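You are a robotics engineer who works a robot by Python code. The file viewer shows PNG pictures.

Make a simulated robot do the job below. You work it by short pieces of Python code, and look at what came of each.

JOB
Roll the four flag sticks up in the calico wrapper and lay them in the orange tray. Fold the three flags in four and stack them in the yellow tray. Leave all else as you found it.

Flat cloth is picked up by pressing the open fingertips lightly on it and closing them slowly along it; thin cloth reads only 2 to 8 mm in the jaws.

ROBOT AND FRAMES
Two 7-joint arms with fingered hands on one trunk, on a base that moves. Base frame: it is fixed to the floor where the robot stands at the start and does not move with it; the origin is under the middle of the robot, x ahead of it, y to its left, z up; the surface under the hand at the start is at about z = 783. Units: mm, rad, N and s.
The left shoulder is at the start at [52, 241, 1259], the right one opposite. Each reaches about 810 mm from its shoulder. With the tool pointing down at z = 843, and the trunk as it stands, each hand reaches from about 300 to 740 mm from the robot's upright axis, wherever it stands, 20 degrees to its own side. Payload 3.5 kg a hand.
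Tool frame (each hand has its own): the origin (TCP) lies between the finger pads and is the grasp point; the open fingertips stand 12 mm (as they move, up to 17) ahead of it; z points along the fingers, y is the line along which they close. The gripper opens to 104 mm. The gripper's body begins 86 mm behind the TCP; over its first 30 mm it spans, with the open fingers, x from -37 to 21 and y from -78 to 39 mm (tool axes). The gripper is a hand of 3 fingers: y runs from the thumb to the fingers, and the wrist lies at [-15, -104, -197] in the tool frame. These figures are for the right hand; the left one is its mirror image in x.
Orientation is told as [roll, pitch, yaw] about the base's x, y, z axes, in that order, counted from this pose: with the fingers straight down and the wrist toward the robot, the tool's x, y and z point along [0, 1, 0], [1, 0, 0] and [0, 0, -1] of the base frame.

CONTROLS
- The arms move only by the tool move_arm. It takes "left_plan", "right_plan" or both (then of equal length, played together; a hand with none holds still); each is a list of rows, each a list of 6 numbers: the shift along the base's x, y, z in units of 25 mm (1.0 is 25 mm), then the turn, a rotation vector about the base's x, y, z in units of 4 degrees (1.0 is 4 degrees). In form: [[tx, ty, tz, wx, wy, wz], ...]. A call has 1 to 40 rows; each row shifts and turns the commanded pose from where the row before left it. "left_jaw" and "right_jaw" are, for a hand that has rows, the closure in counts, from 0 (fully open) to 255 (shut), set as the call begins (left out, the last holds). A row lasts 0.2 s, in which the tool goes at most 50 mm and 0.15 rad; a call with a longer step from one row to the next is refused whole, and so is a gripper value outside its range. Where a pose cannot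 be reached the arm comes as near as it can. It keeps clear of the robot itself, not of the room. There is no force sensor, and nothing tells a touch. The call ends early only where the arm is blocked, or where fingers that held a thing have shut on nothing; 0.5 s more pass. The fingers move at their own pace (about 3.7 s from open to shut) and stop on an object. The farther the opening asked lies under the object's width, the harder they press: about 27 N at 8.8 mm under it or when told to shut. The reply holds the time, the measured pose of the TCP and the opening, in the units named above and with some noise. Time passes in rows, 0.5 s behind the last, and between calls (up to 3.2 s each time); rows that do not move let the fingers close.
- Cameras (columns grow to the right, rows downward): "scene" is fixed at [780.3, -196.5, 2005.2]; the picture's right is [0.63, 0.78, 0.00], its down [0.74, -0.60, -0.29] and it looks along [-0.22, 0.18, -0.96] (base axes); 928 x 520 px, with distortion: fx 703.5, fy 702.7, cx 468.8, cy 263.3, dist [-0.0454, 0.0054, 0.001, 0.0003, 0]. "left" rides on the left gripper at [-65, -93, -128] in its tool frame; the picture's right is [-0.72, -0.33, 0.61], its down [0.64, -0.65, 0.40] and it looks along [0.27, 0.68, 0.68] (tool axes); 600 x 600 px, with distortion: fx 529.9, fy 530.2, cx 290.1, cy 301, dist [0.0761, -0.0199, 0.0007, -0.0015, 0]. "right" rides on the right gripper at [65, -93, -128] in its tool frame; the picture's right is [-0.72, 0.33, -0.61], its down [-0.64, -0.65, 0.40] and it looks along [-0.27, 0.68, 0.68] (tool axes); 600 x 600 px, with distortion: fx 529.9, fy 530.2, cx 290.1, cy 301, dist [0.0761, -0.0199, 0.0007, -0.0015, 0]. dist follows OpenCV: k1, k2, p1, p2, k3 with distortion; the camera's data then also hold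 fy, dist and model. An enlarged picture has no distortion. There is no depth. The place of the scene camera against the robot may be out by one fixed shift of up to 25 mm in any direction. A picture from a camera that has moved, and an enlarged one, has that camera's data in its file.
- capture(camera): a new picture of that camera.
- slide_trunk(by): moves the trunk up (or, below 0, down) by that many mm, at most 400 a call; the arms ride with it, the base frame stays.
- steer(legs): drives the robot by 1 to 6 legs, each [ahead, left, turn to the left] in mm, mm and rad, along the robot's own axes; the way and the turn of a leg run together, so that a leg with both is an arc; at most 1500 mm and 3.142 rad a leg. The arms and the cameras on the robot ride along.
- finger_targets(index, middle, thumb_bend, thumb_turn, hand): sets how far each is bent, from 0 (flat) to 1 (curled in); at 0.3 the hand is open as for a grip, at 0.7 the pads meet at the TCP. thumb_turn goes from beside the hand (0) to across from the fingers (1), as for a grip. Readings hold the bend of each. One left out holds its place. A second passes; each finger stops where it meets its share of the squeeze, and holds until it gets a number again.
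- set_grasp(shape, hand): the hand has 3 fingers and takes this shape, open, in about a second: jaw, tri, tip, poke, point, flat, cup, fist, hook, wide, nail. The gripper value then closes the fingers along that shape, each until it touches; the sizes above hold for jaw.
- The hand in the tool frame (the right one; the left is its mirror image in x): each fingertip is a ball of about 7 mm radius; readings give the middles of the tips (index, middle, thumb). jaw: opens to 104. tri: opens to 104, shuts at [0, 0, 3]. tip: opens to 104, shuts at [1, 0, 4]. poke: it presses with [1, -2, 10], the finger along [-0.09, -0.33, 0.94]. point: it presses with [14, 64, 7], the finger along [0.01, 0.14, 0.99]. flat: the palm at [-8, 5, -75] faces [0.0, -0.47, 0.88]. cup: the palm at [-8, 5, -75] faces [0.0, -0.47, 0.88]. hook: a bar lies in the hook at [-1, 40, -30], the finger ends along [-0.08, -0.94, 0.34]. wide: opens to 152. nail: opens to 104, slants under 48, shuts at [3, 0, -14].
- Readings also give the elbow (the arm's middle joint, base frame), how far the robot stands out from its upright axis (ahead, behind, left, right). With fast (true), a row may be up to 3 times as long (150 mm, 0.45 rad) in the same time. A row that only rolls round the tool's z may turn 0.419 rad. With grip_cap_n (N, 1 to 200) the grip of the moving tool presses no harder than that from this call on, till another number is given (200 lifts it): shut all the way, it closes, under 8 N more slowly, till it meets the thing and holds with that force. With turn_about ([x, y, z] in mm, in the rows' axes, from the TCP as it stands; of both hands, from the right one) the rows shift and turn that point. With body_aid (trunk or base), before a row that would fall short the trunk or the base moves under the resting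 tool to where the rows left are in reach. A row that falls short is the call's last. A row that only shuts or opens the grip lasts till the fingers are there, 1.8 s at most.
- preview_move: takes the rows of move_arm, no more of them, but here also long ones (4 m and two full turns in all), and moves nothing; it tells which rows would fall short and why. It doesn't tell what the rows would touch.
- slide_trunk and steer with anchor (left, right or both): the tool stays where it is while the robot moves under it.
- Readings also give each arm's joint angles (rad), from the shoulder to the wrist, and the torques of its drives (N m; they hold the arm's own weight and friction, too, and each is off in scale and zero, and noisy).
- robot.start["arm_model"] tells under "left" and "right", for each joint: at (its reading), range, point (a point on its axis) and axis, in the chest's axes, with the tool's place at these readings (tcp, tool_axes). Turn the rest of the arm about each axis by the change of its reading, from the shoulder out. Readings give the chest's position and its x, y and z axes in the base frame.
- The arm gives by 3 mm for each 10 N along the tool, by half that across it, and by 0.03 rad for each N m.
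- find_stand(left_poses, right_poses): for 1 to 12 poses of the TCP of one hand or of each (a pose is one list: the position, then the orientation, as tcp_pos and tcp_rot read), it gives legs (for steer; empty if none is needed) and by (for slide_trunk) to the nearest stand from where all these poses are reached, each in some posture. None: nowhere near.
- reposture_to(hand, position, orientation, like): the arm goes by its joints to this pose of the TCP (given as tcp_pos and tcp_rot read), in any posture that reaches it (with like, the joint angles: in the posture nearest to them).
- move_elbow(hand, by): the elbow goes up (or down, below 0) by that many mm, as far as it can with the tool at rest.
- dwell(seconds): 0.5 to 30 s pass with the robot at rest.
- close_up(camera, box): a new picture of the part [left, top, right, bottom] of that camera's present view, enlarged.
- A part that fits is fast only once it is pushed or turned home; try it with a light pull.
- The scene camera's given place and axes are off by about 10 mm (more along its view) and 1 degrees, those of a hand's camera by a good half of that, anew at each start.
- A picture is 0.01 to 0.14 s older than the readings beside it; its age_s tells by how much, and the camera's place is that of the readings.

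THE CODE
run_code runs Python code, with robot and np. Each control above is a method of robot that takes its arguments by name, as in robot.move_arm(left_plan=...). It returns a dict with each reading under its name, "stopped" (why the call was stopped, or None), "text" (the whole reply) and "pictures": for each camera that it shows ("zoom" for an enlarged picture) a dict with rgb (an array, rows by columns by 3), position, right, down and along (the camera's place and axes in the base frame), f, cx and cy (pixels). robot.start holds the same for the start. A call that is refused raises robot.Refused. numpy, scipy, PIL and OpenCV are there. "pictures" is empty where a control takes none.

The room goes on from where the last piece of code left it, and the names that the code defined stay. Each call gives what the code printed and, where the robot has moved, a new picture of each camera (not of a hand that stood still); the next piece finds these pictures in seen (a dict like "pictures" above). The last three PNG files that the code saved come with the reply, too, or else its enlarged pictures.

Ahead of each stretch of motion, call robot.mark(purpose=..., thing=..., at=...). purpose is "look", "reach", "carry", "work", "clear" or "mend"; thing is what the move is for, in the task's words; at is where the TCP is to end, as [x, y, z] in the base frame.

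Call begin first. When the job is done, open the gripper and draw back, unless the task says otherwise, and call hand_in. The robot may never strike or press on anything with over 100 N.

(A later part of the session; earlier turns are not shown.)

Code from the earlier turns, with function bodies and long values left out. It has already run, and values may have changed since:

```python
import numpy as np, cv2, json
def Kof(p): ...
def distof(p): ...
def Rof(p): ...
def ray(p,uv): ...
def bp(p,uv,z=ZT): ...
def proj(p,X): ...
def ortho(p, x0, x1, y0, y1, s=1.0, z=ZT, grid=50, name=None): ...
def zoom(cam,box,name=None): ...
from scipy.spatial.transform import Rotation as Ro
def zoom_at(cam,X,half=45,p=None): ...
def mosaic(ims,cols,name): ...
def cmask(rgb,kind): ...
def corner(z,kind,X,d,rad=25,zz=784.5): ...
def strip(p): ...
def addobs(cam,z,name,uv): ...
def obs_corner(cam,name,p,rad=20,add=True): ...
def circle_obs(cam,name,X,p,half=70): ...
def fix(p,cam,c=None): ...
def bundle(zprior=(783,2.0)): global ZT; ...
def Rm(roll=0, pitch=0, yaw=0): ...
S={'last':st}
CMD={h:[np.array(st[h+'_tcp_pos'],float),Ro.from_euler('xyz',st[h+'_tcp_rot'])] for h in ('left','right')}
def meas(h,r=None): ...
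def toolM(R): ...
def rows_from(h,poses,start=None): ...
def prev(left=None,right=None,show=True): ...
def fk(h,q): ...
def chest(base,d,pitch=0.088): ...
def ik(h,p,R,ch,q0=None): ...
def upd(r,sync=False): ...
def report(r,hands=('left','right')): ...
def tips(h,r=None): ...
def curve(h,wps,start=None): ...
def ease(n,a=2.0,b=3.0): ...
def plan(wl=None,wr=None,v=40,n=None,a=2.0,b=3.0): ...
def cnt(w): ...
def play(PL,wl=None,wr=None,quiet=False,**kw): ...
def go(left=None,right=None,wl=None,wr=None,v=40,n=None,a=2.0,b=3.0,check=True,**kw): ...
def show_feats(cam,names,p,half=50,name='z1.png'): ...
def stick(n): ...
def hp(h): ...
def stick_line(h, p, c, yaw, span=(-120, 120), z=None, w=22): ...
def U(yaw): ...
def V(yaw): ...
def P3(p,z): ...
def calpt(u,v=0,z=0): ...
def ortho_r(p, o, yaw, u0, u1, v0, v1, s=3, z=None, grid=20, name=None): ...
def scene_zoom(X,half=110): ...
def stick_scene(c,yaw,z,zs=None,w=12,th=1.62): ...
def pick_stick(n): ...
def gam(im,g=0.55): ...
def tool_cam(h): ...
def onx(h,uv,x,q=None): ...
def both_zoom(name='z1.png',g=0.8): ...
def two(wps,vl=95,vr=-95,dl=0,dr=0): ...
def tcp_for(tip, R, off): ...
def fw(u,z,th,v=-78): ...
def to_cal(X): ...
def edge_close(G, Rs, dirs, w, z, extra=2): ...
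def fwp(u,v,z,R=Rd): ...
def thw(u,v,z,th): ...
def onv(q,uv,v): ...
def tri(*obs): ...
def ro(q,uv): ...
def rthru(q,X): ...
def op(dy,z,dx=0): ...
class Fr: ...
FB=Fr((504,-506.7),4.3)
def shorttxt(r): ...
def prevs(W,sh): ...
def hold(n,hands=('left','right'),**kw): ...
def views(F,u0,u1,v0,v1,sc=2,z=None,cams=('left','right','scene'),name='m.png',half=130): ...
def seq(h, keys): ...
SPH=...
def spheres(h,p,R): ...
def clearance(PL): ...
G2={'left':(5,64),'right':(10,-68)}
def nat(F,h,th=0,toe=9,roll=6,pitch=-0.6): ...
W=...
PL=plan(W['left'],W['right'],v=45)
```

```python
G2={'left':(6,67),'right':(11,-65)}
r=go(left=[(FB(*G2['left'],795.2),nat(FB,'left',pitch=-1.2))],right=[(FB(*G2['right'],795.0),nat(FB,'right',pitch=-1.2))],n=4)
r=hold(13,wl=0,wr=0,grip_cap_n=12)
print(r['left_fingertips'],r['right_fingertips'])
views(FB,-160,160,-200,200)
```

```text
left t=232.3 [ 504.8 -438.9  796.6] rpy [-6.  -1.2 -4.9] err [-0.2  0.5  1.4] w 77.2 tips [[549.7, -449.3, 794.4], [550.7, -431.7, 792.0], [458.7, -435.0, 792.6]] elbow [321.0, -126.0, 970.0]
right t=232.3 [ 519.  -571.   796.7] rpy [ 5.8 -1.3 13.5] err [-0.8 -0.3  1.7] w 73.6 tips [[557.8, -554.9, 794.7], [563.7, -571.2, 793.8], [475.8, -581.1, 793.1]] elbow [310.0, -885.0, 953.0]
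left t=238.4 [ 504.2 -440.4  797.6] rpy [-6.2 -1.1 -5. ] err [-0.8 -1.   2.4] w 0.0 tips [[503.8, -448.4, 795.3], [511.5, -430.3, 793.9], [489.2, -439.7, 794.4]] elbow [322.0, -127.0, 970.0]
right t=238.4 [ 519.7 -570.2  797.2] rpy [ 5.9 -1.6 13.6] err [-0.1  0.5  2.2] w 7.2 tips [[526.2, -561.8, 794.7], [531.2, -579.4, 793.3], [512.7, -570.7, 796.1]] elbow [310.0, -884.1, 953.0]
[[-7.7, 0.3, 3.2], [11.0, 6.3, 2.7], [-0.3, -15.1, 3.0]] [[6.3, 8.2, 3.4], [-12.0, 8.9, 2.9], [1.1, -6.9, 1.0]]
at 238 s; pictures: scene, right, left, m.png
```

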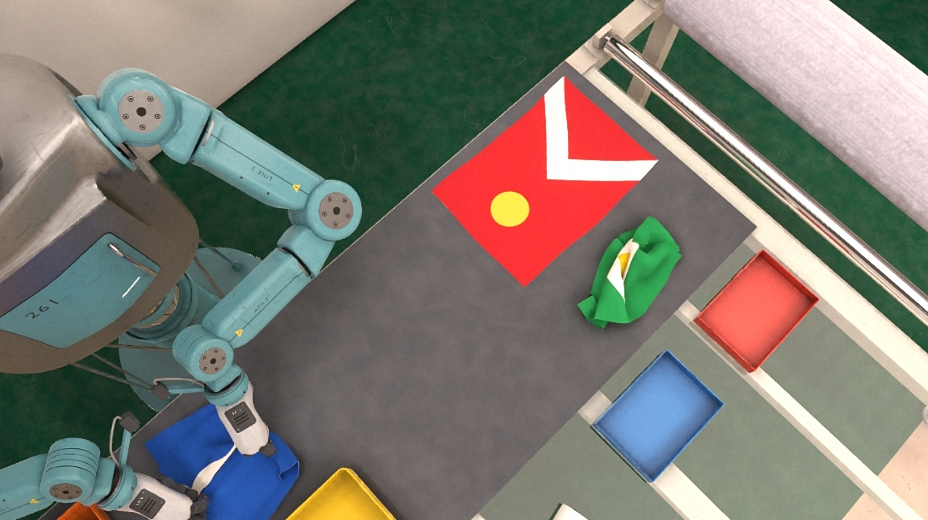

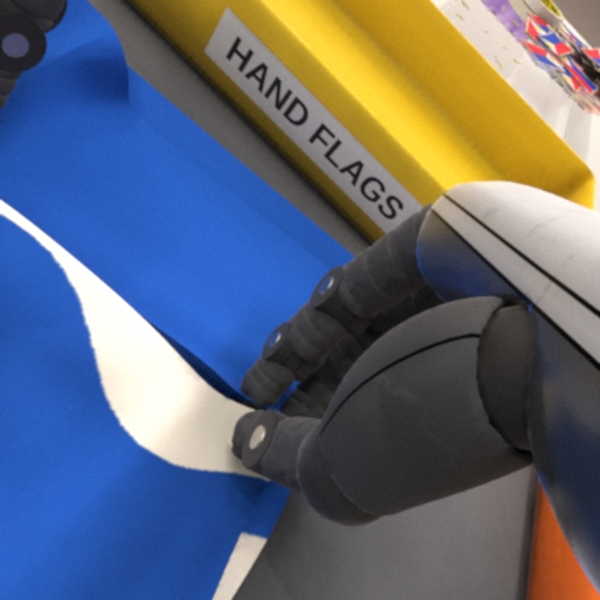

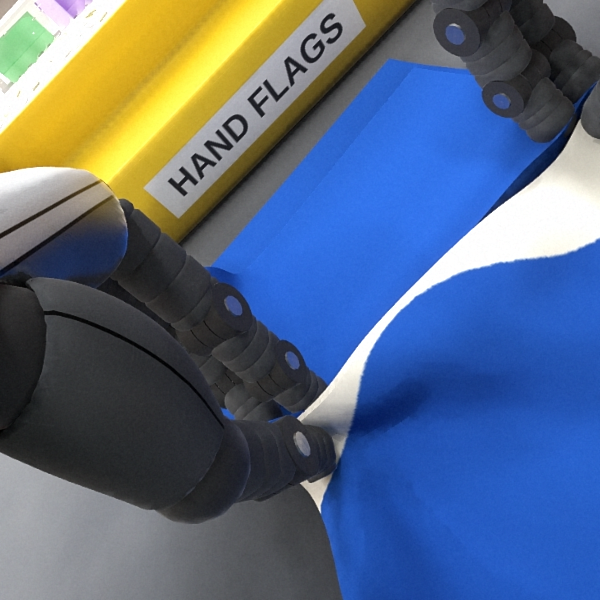

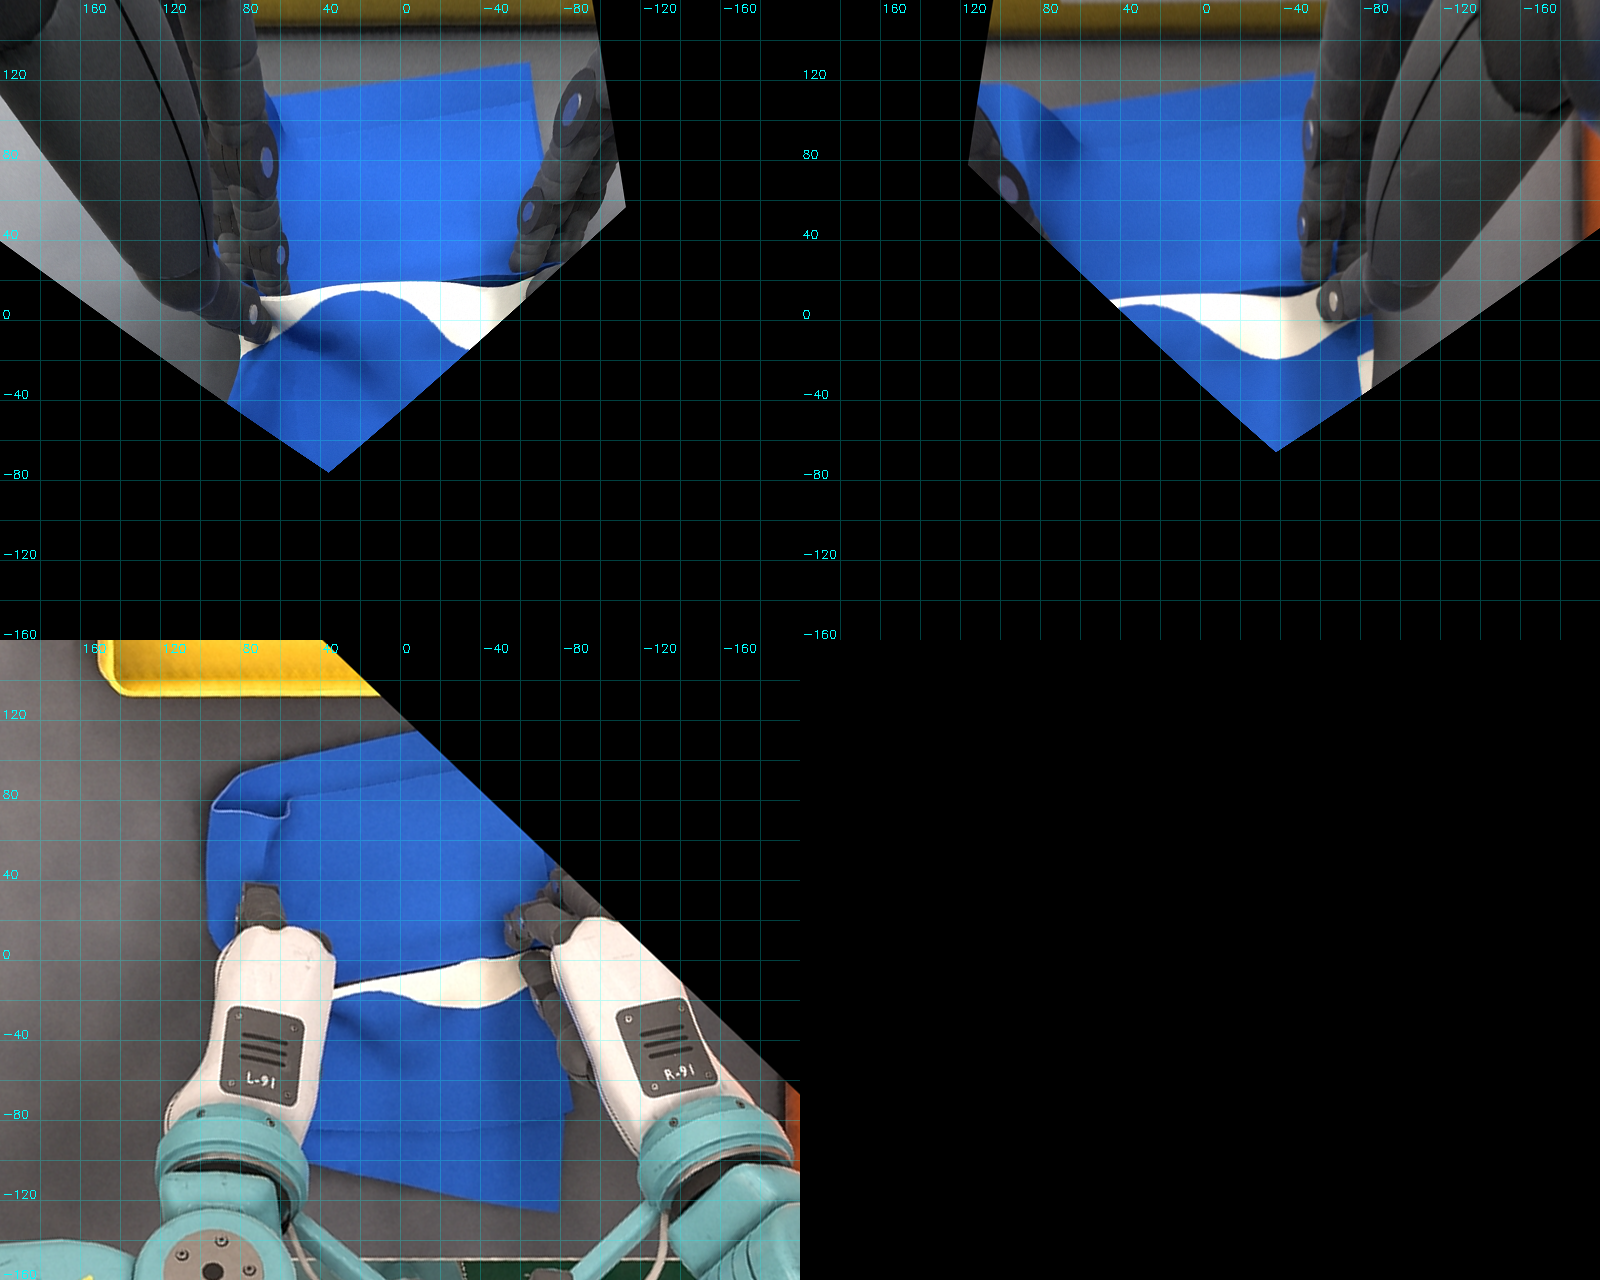

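```python
print(S['last']['clock'], {h:CMD[h][0].round(1) for h in CMD})
robot.mark(purpose='mend',thing='blue flag, spread the top layer again',at=FB(11,-65,795).tolist())
r=hold(14,wl=80,wr=80)
views(FB,-160,160,-200,200)
```

```text
238.4 {'left': array([ 505. , -439.4,  795.2]), 'right': array([ 519.8, -570.7,  795. ])}
left t=242.0 [ 504.8 -439.2  796.2] rpy [-6.  -1.1 -5. ] err [-0.2  0.2  1. ] w 69.0 tips [[544.9, -449.3, 794.4], [549.2, -432.4, 792.1], [461.0, -435.6, 792.7]] elbow [322.0, -126.0, 970.0]
right t=242.0 [ 519.7 -570.5  796.7] rpy [ 5.8 -1.5 13.5] err [-0.1  0.2  1.7] w 56.8 tips [[552.0, -556.5, 794.2], [560.6, -571.7, 792.4], [485.3, -578.2, 793.3]] elbow [310.0, -884.1, 953.0]
at 242 s; pictures: scene, right, left, m.png
```

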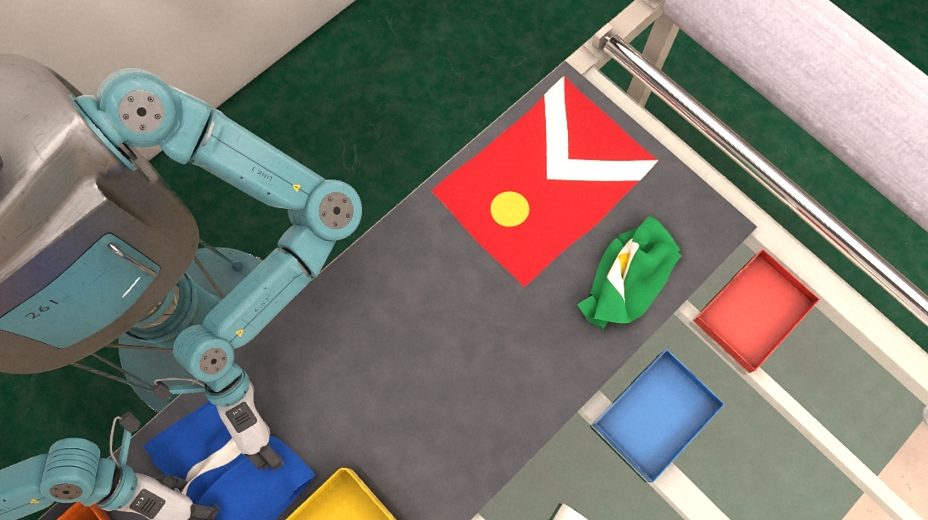

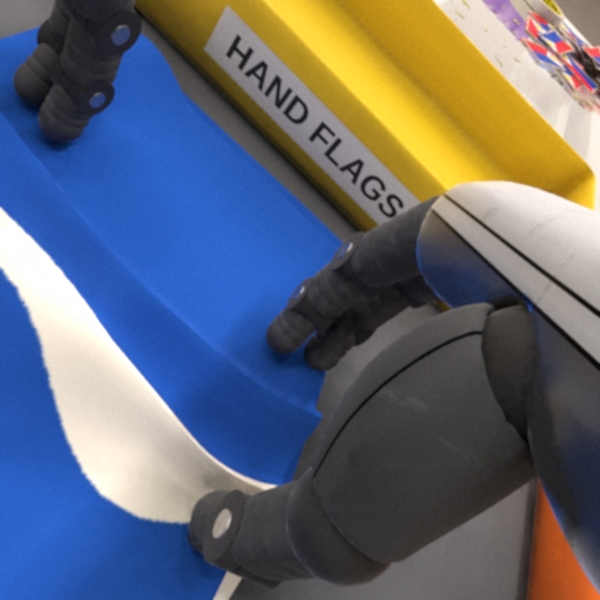

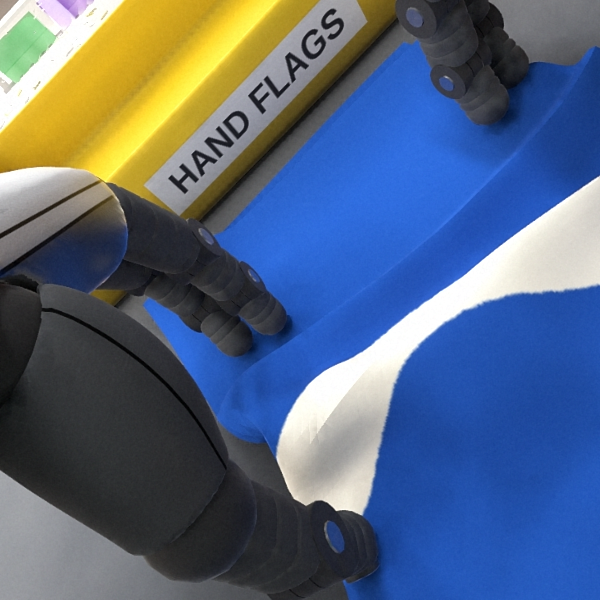

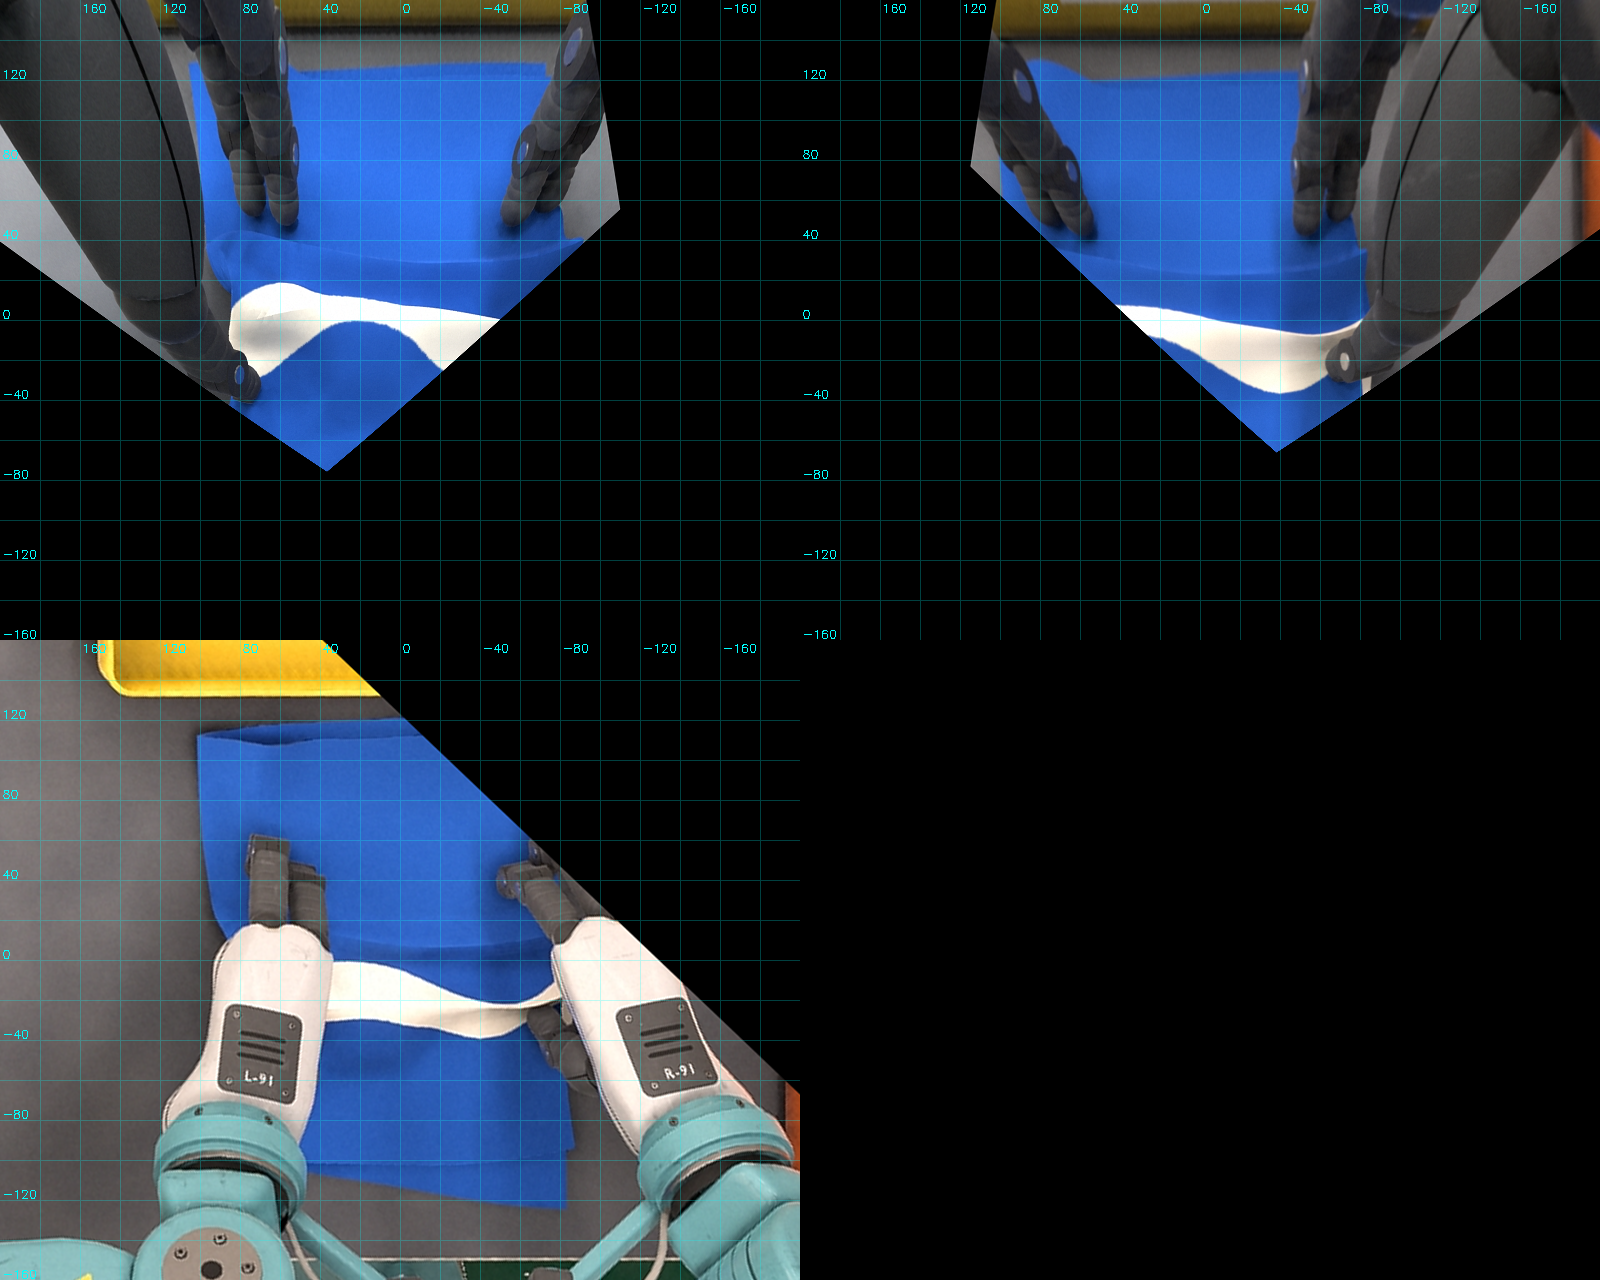

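```python
PL={'left':seq('left',[(4,FB(6,67+11,795.6),CMD['left'][1]),(2,FB(6,67+11,796.3),CMD['left'][1])]),
    'right':seq('right',[(4,FB(8,-65+13,795.8),CMD['right'][1]),(2,FB(8,-65+13,796.6),CMD['right'][1])])}
r=play(PL)
views(FB,-140,140,-140,140,sc=3)
```

```text
left t=243.3 [ 503.9 -429.   796.3] rpy [-6. -1. -5.] err [-0.2 -0.5  0. ] w 66.8 tips [[541.7, -438.8, 793.4], [546.6, -421.3, 793.2], [462.0, -426.1, 792.3]] elbow [317.0, -117.0, 971.9]
right t=243.3 [ 515.5 -557.9  796.9] rpy [ 5.8 -1.4 13.5] err [-0.4  0.1  0.3] w 56.2 tips [[547.8, -543.9, 794.3], [555.7, -558.4, 793.2], [481.3, -566.6, 793.6]] elbow [312.0, -873.0, 947.0]
at 243 s; pictures: scene, right, left, m.png
```

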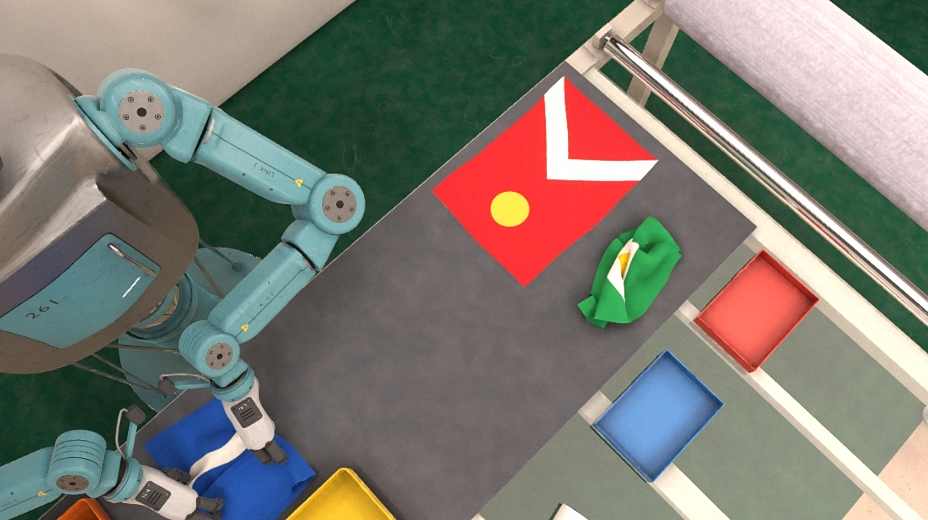

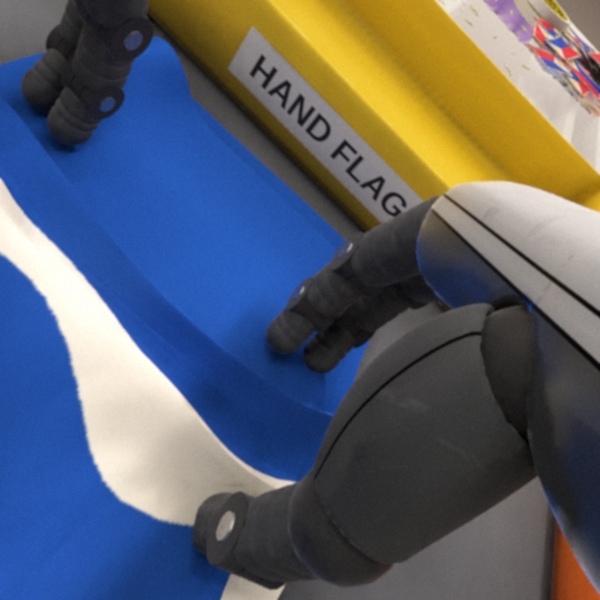

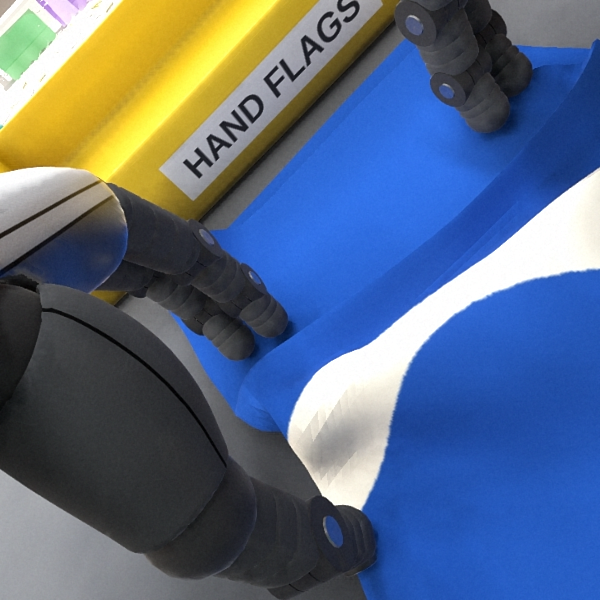

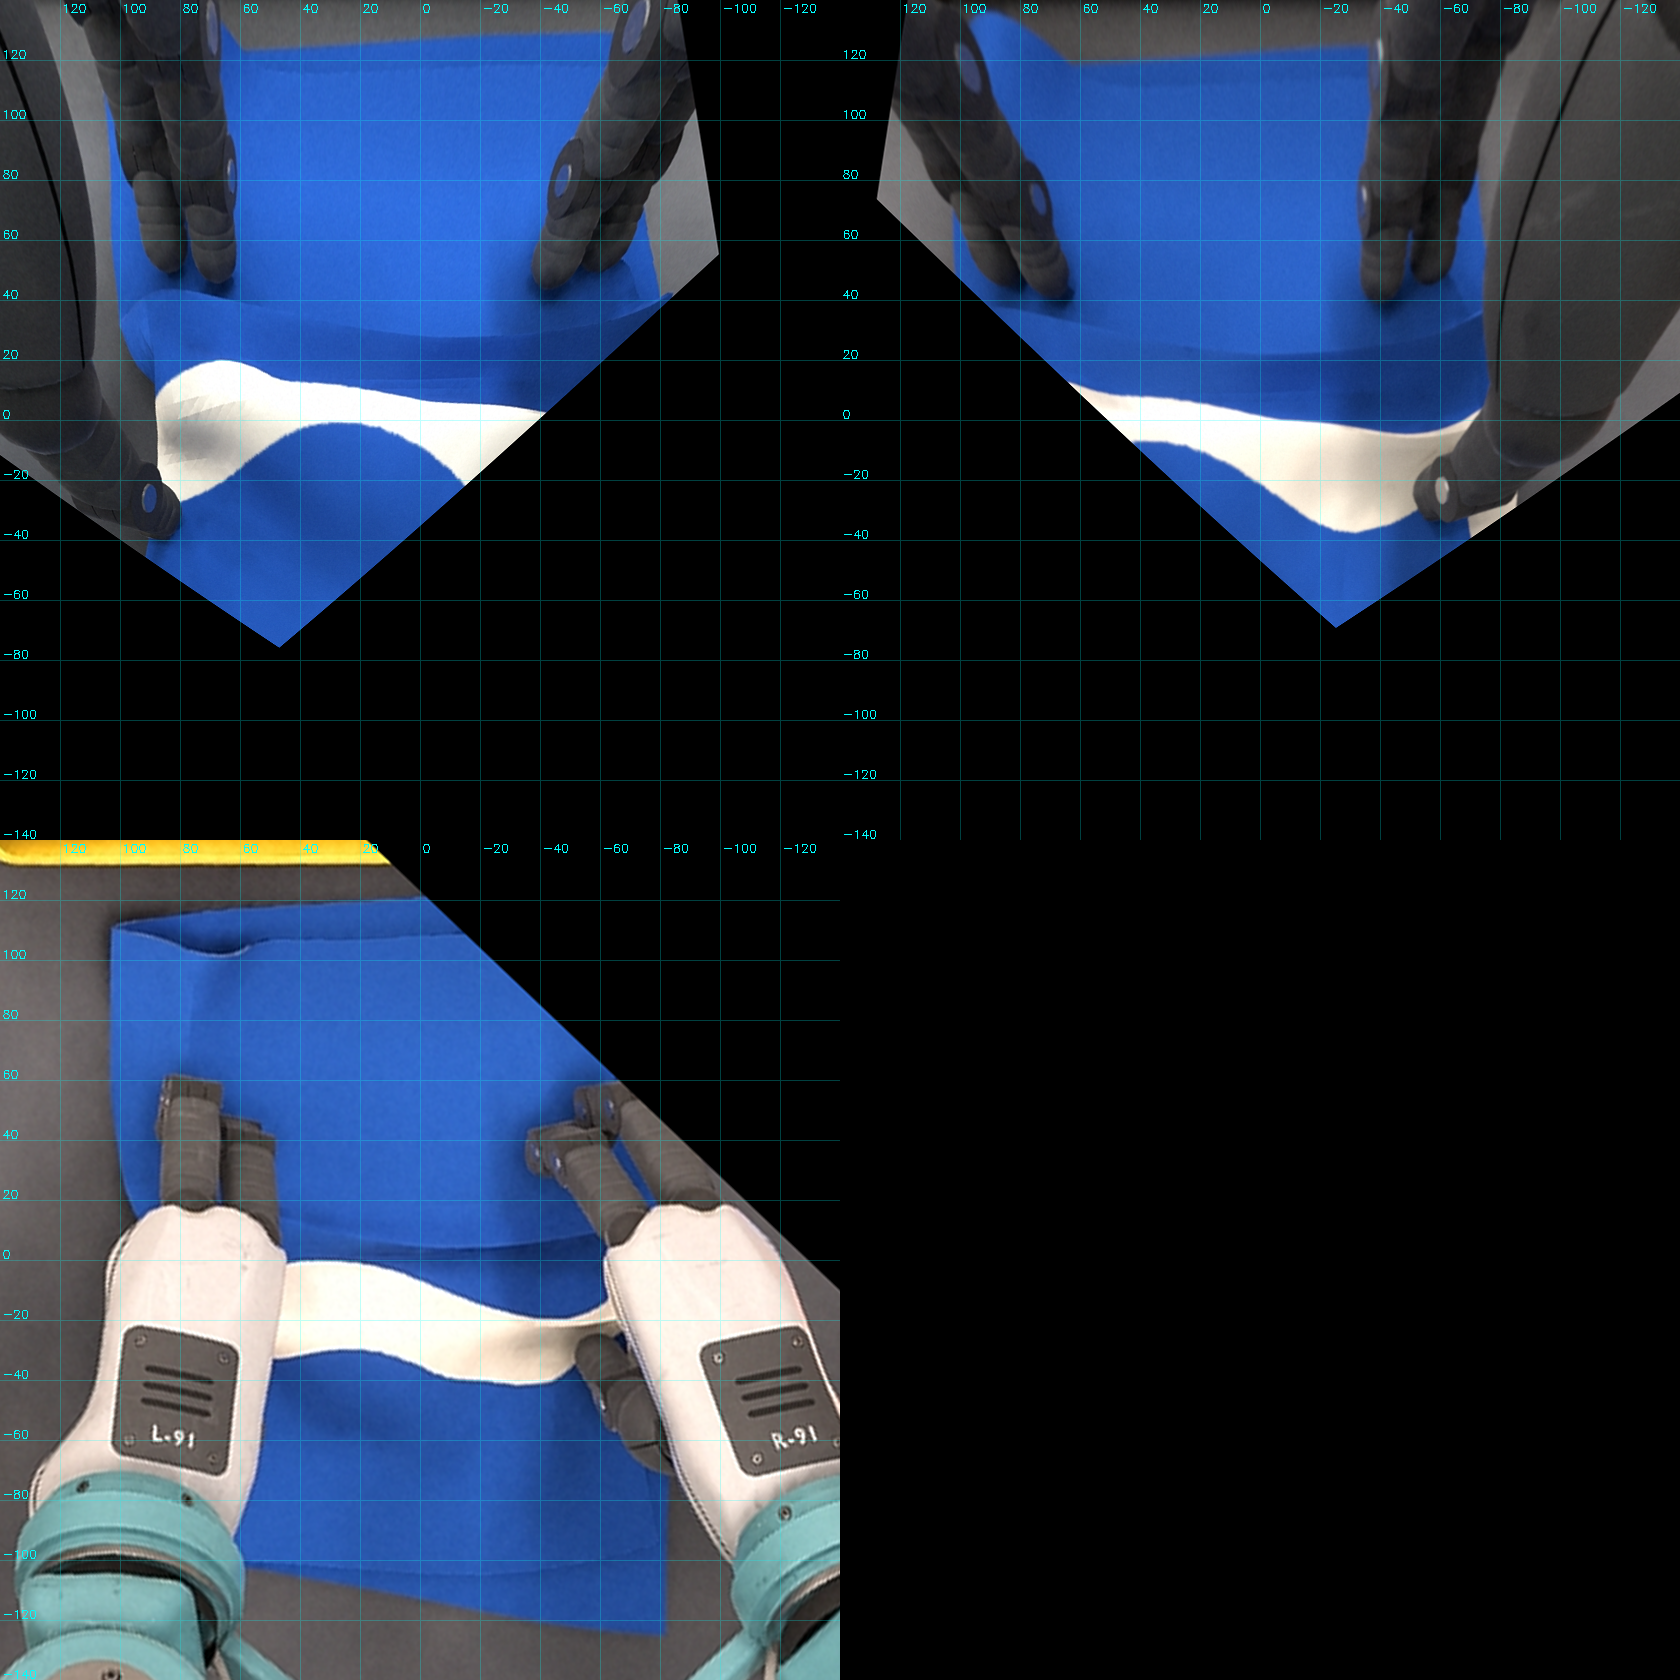

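```python
Rr=nat(FB,'right',toe=11.5,roll=7,pitch=-1.3)
PL={'right':seq('right',[(3,FB(18,-49,796.0),CMD['right'][1]),(2,FB(17,-50,808),CMD['right'][1])])}
r=play(PL,wr=72)
r=go(right=[(FB(3,-70,804),Rr)],n=4)
print(FB.inv(tips('right')).round(1))
views(FB,-100,140,-140,60,sc=4,cams=('left','right'))
```

```text
right t=244.8 [ 524.3 -555.5  808.1] rpy [ 5.8 -1.4 13.5] err [-0.4 -0.2  0.1] w 71.0 tips [[564.9, -539.4, 805.9], [568.5, -555.6, 803.6], [482.1, -564.9, 804.2]] elbow [320.0, -869.0, 950.0]
right t=246.0 [ 512.1 -576.4  805.1] rpy [ 7.  -1.3 15.7] err [-0.1 -0.1  1.1] w 71.0 tips [[552.1, -558.7, 803.0], [556.2, -574.7, 800.3], [470.3, -587.4, 801.3]] elbow [307.0, -898.0, 961.0]
[[ 44.  -55.5 803. ]
 [ 47.  -71.7 800.3]
 [-39.7 -77.9 801.3]]
at 246 s; pictures: scene, right, left, m.png
```

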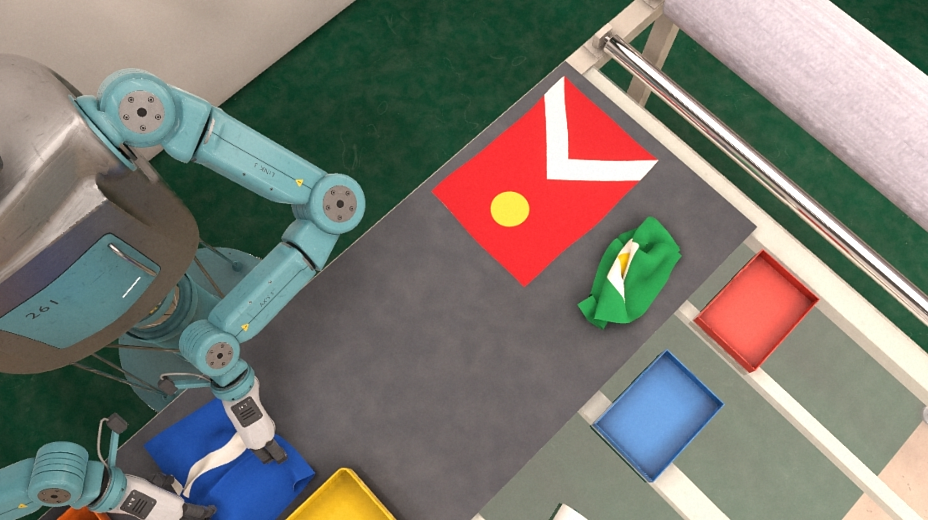

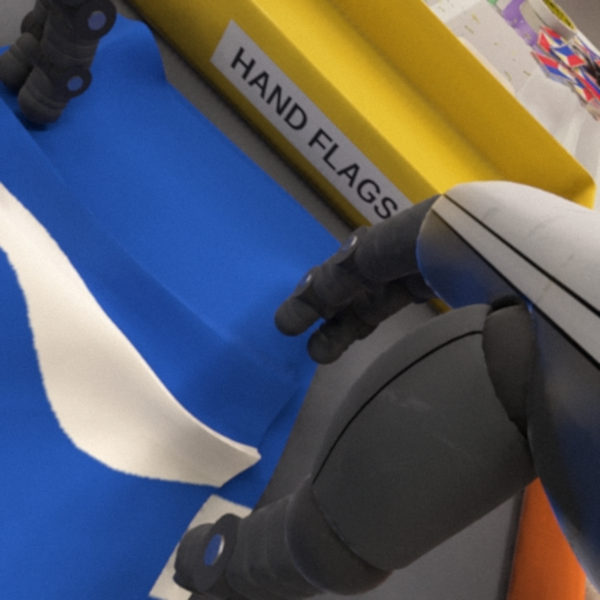

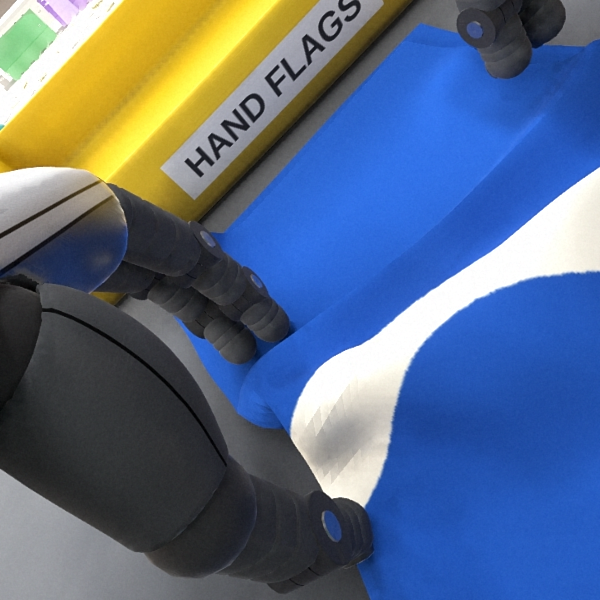

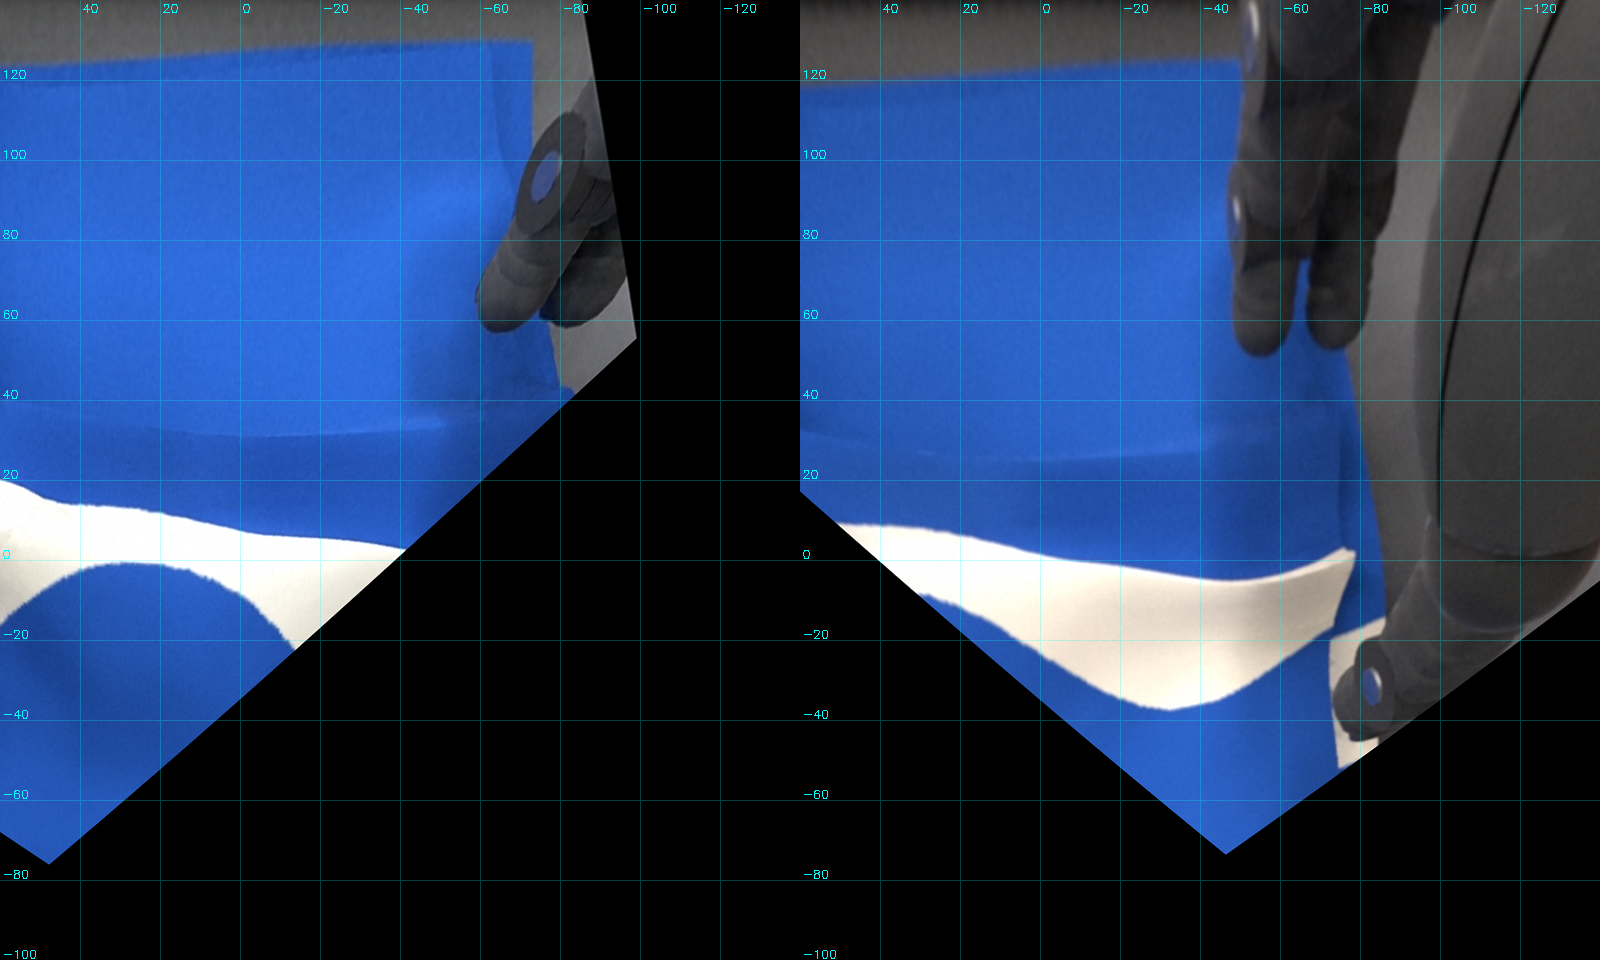

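```python
robot.mark(purpose='reach',thing='blue flag, second fold',at=FB(2,-72,794).tolist())
Rr=nat(FB,'right',toe=12.3,roll=7,pitch=-1.7)
r=go(left=[(FB(6,78,795.2),CMD['left'][1])],right=[(FB(2.5,-71.7,793.9),Rr)],n=3)
print(FB.inv(tips('right')).round(1))
r=hold(12,wl=0,wr=0,grip_cap_n=12)
print(r['left_fingertips'],r['right_fingertips'])
views(FB,-140,140,-140,140,sc=3)
```

```text
left t=246.8 [ 503.6 -428.3  796.2] rpy [-6.  -1.1 -4.9] err [-0.5  0.2  1. ] w 62.8 tips [[539.6, -438.3, 792.9], [544.0, -420.3, 793.3], [463.3, -425.0, 791.5]] elbow [317.0, -116.0, 972.0]
right t=246.8 [ 511.5 -577.4  795.9] rpy [ 6.9 -2.  16.5] err [-0.4  0.6  2. ] w 71.2 tips [[551.2, -559.1, 794.3], [555.6, -575.0, 791.6], [468.3, -589.6, 791.0]] elbow [302.0, -900.0, 960.0]
[[ 43.2 -55.8 794.3]
 [ 46.4 -72.  791.6]
 [-41.8 -79.9 791. ]]
left t=252.4 [ 503.5 -428.4  796.6] rpy [-6.  -1.1 -5. ] err [-0.6  0.1  1.4] w 8.6 tips [[510.4, -435.5, 794.4], [513.8, -418.8, 792.7], [497.0, -428.8, 795.9]] elbow [317.0, -116.0, 972.0]
right t=252.4 [ 511.  -576.4  796.4] rpy [ 7.1 -2.1 16.5] err [-0.9  1.6  2.5] w 0.0 tips [[513.6, -570.8, 792.5], [515.3, -585.7, 792.2], [498.9, -580.2, 793.1]] elbow [302.0, -900.0, 960.0]
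[[-6.2, 7.4, 3.0], [10.8, 9.4, 3.0], [-0.9, -6.5, 0.7]] [[4.1, 3.9, 4.6], [-10.6, 1.3, 3.0], [-0.6, -12.8, 2.8]]
at 252 s; pictures: scene, right, left, m.png
```

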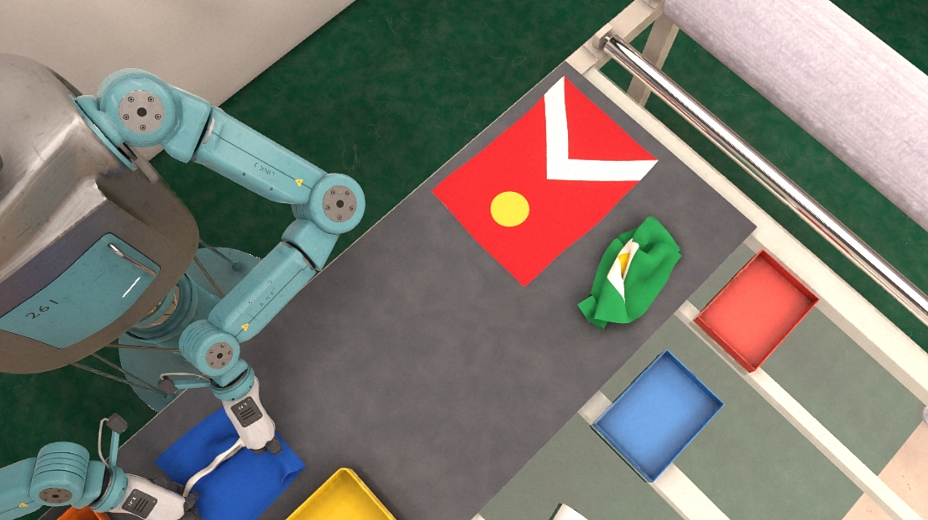

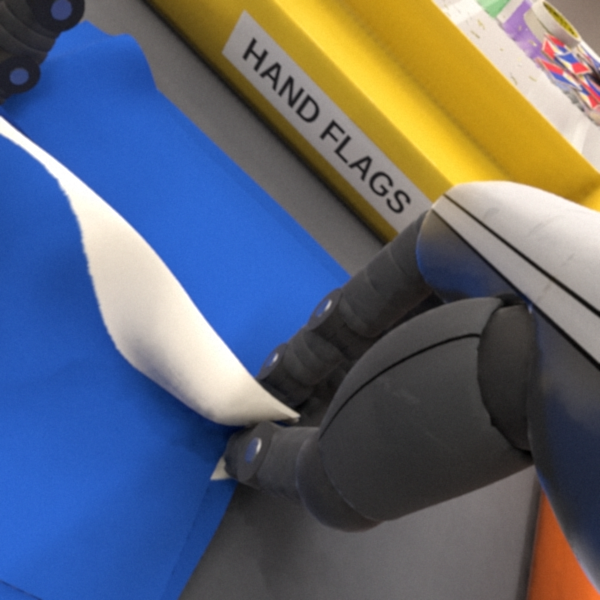

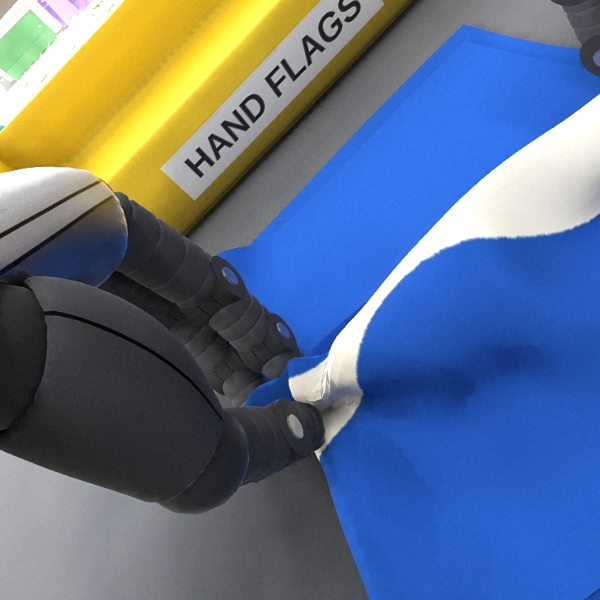

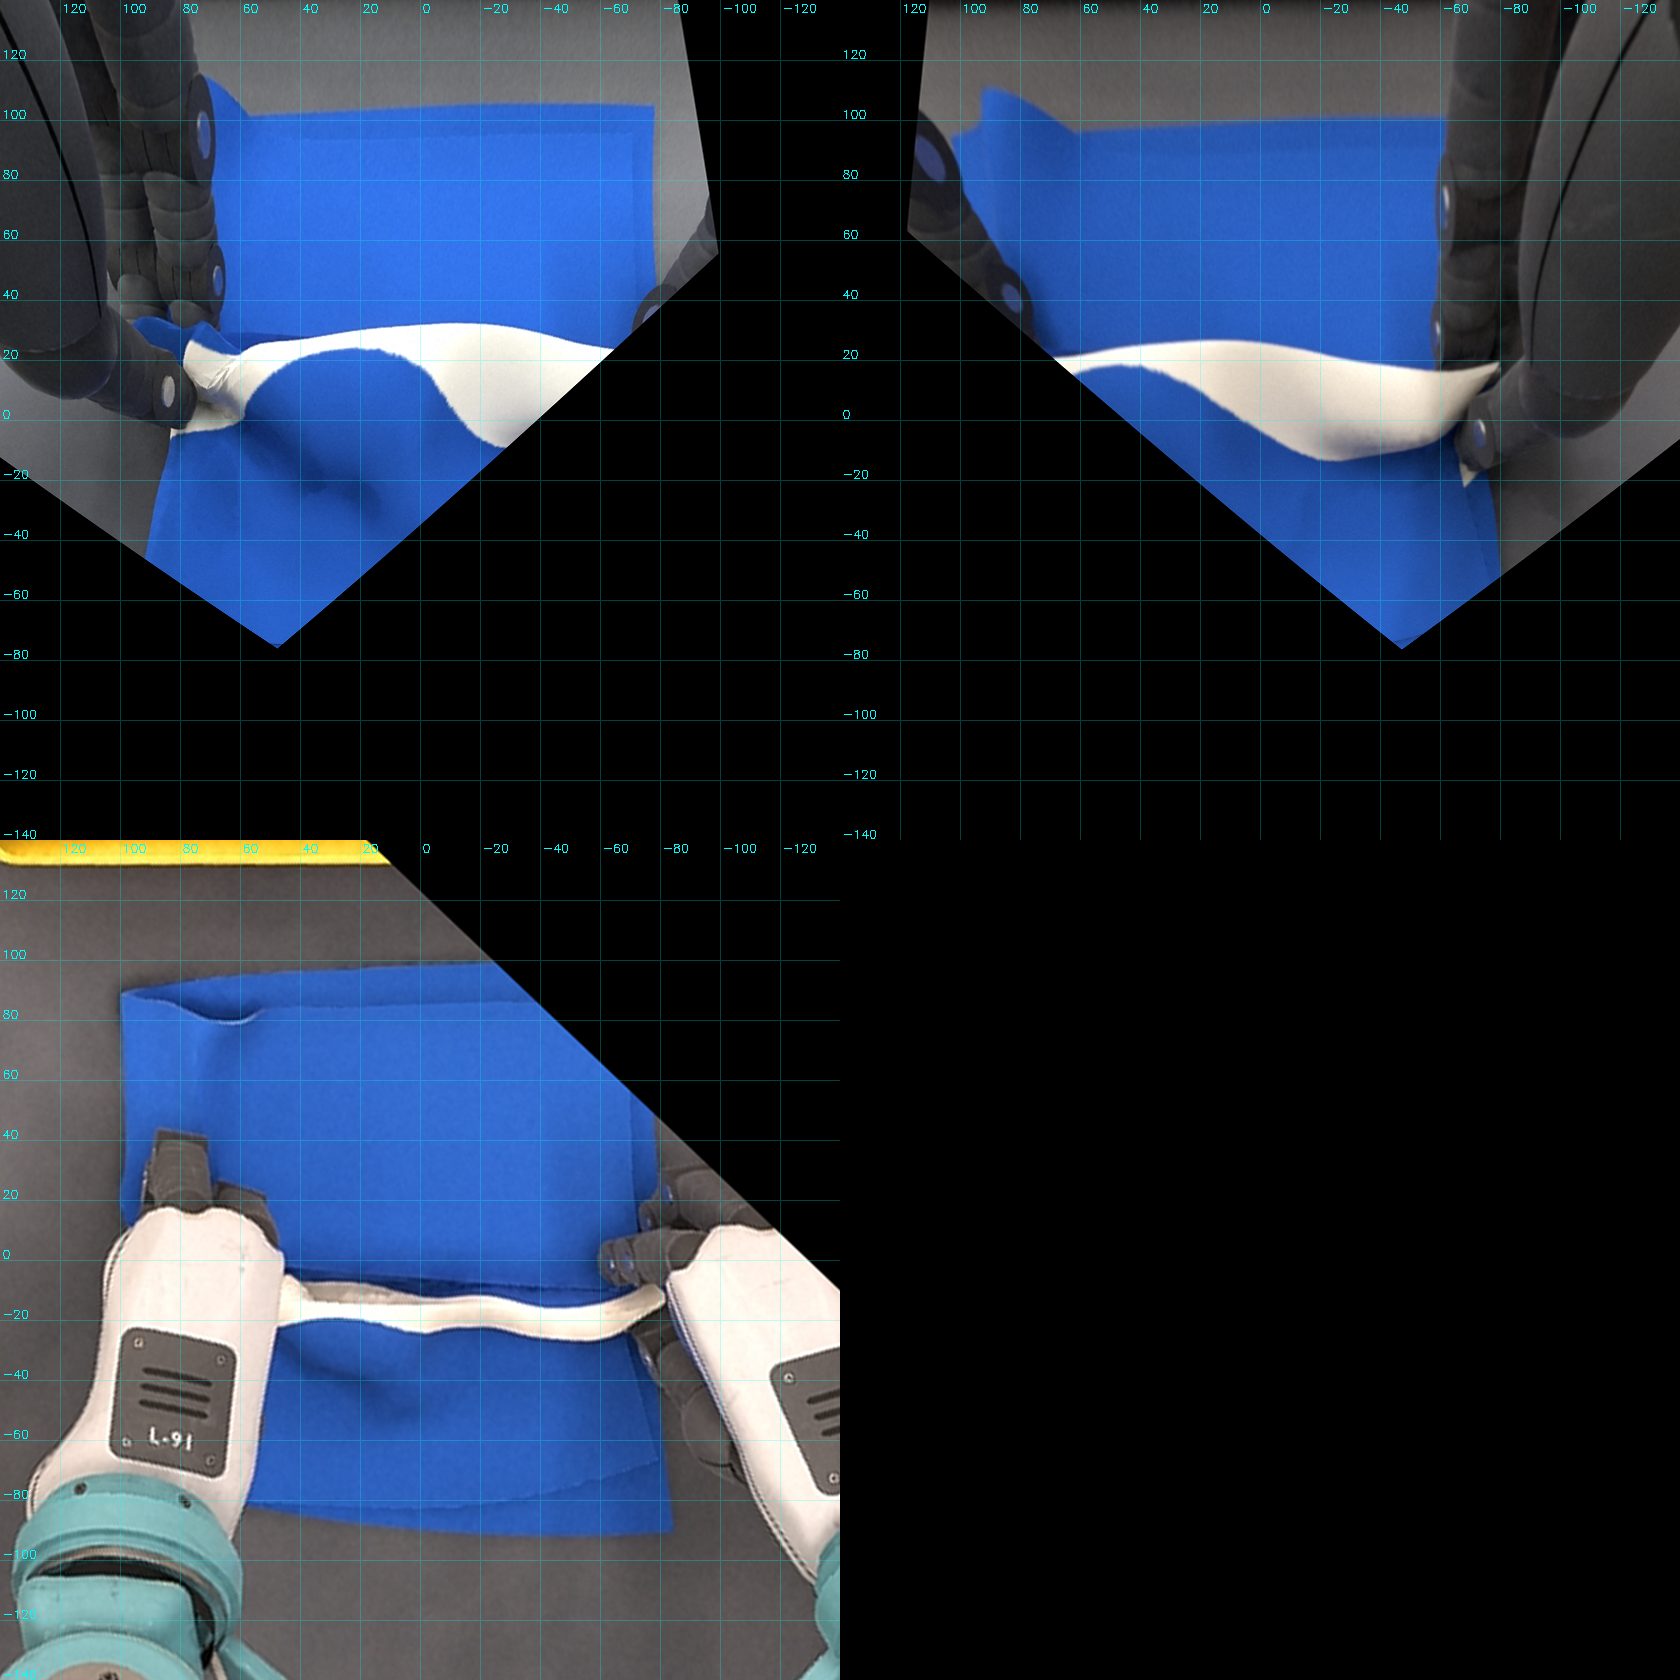

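```python
a=zoom('right',[180,340,380,540]); b=scene_zoom(FB(0,-70,800),35)
mosaic([gam(a['rgb']),gam(b['rgb'])],2,'m.png')
```

```text
at 252 s; pictures: m.png
```

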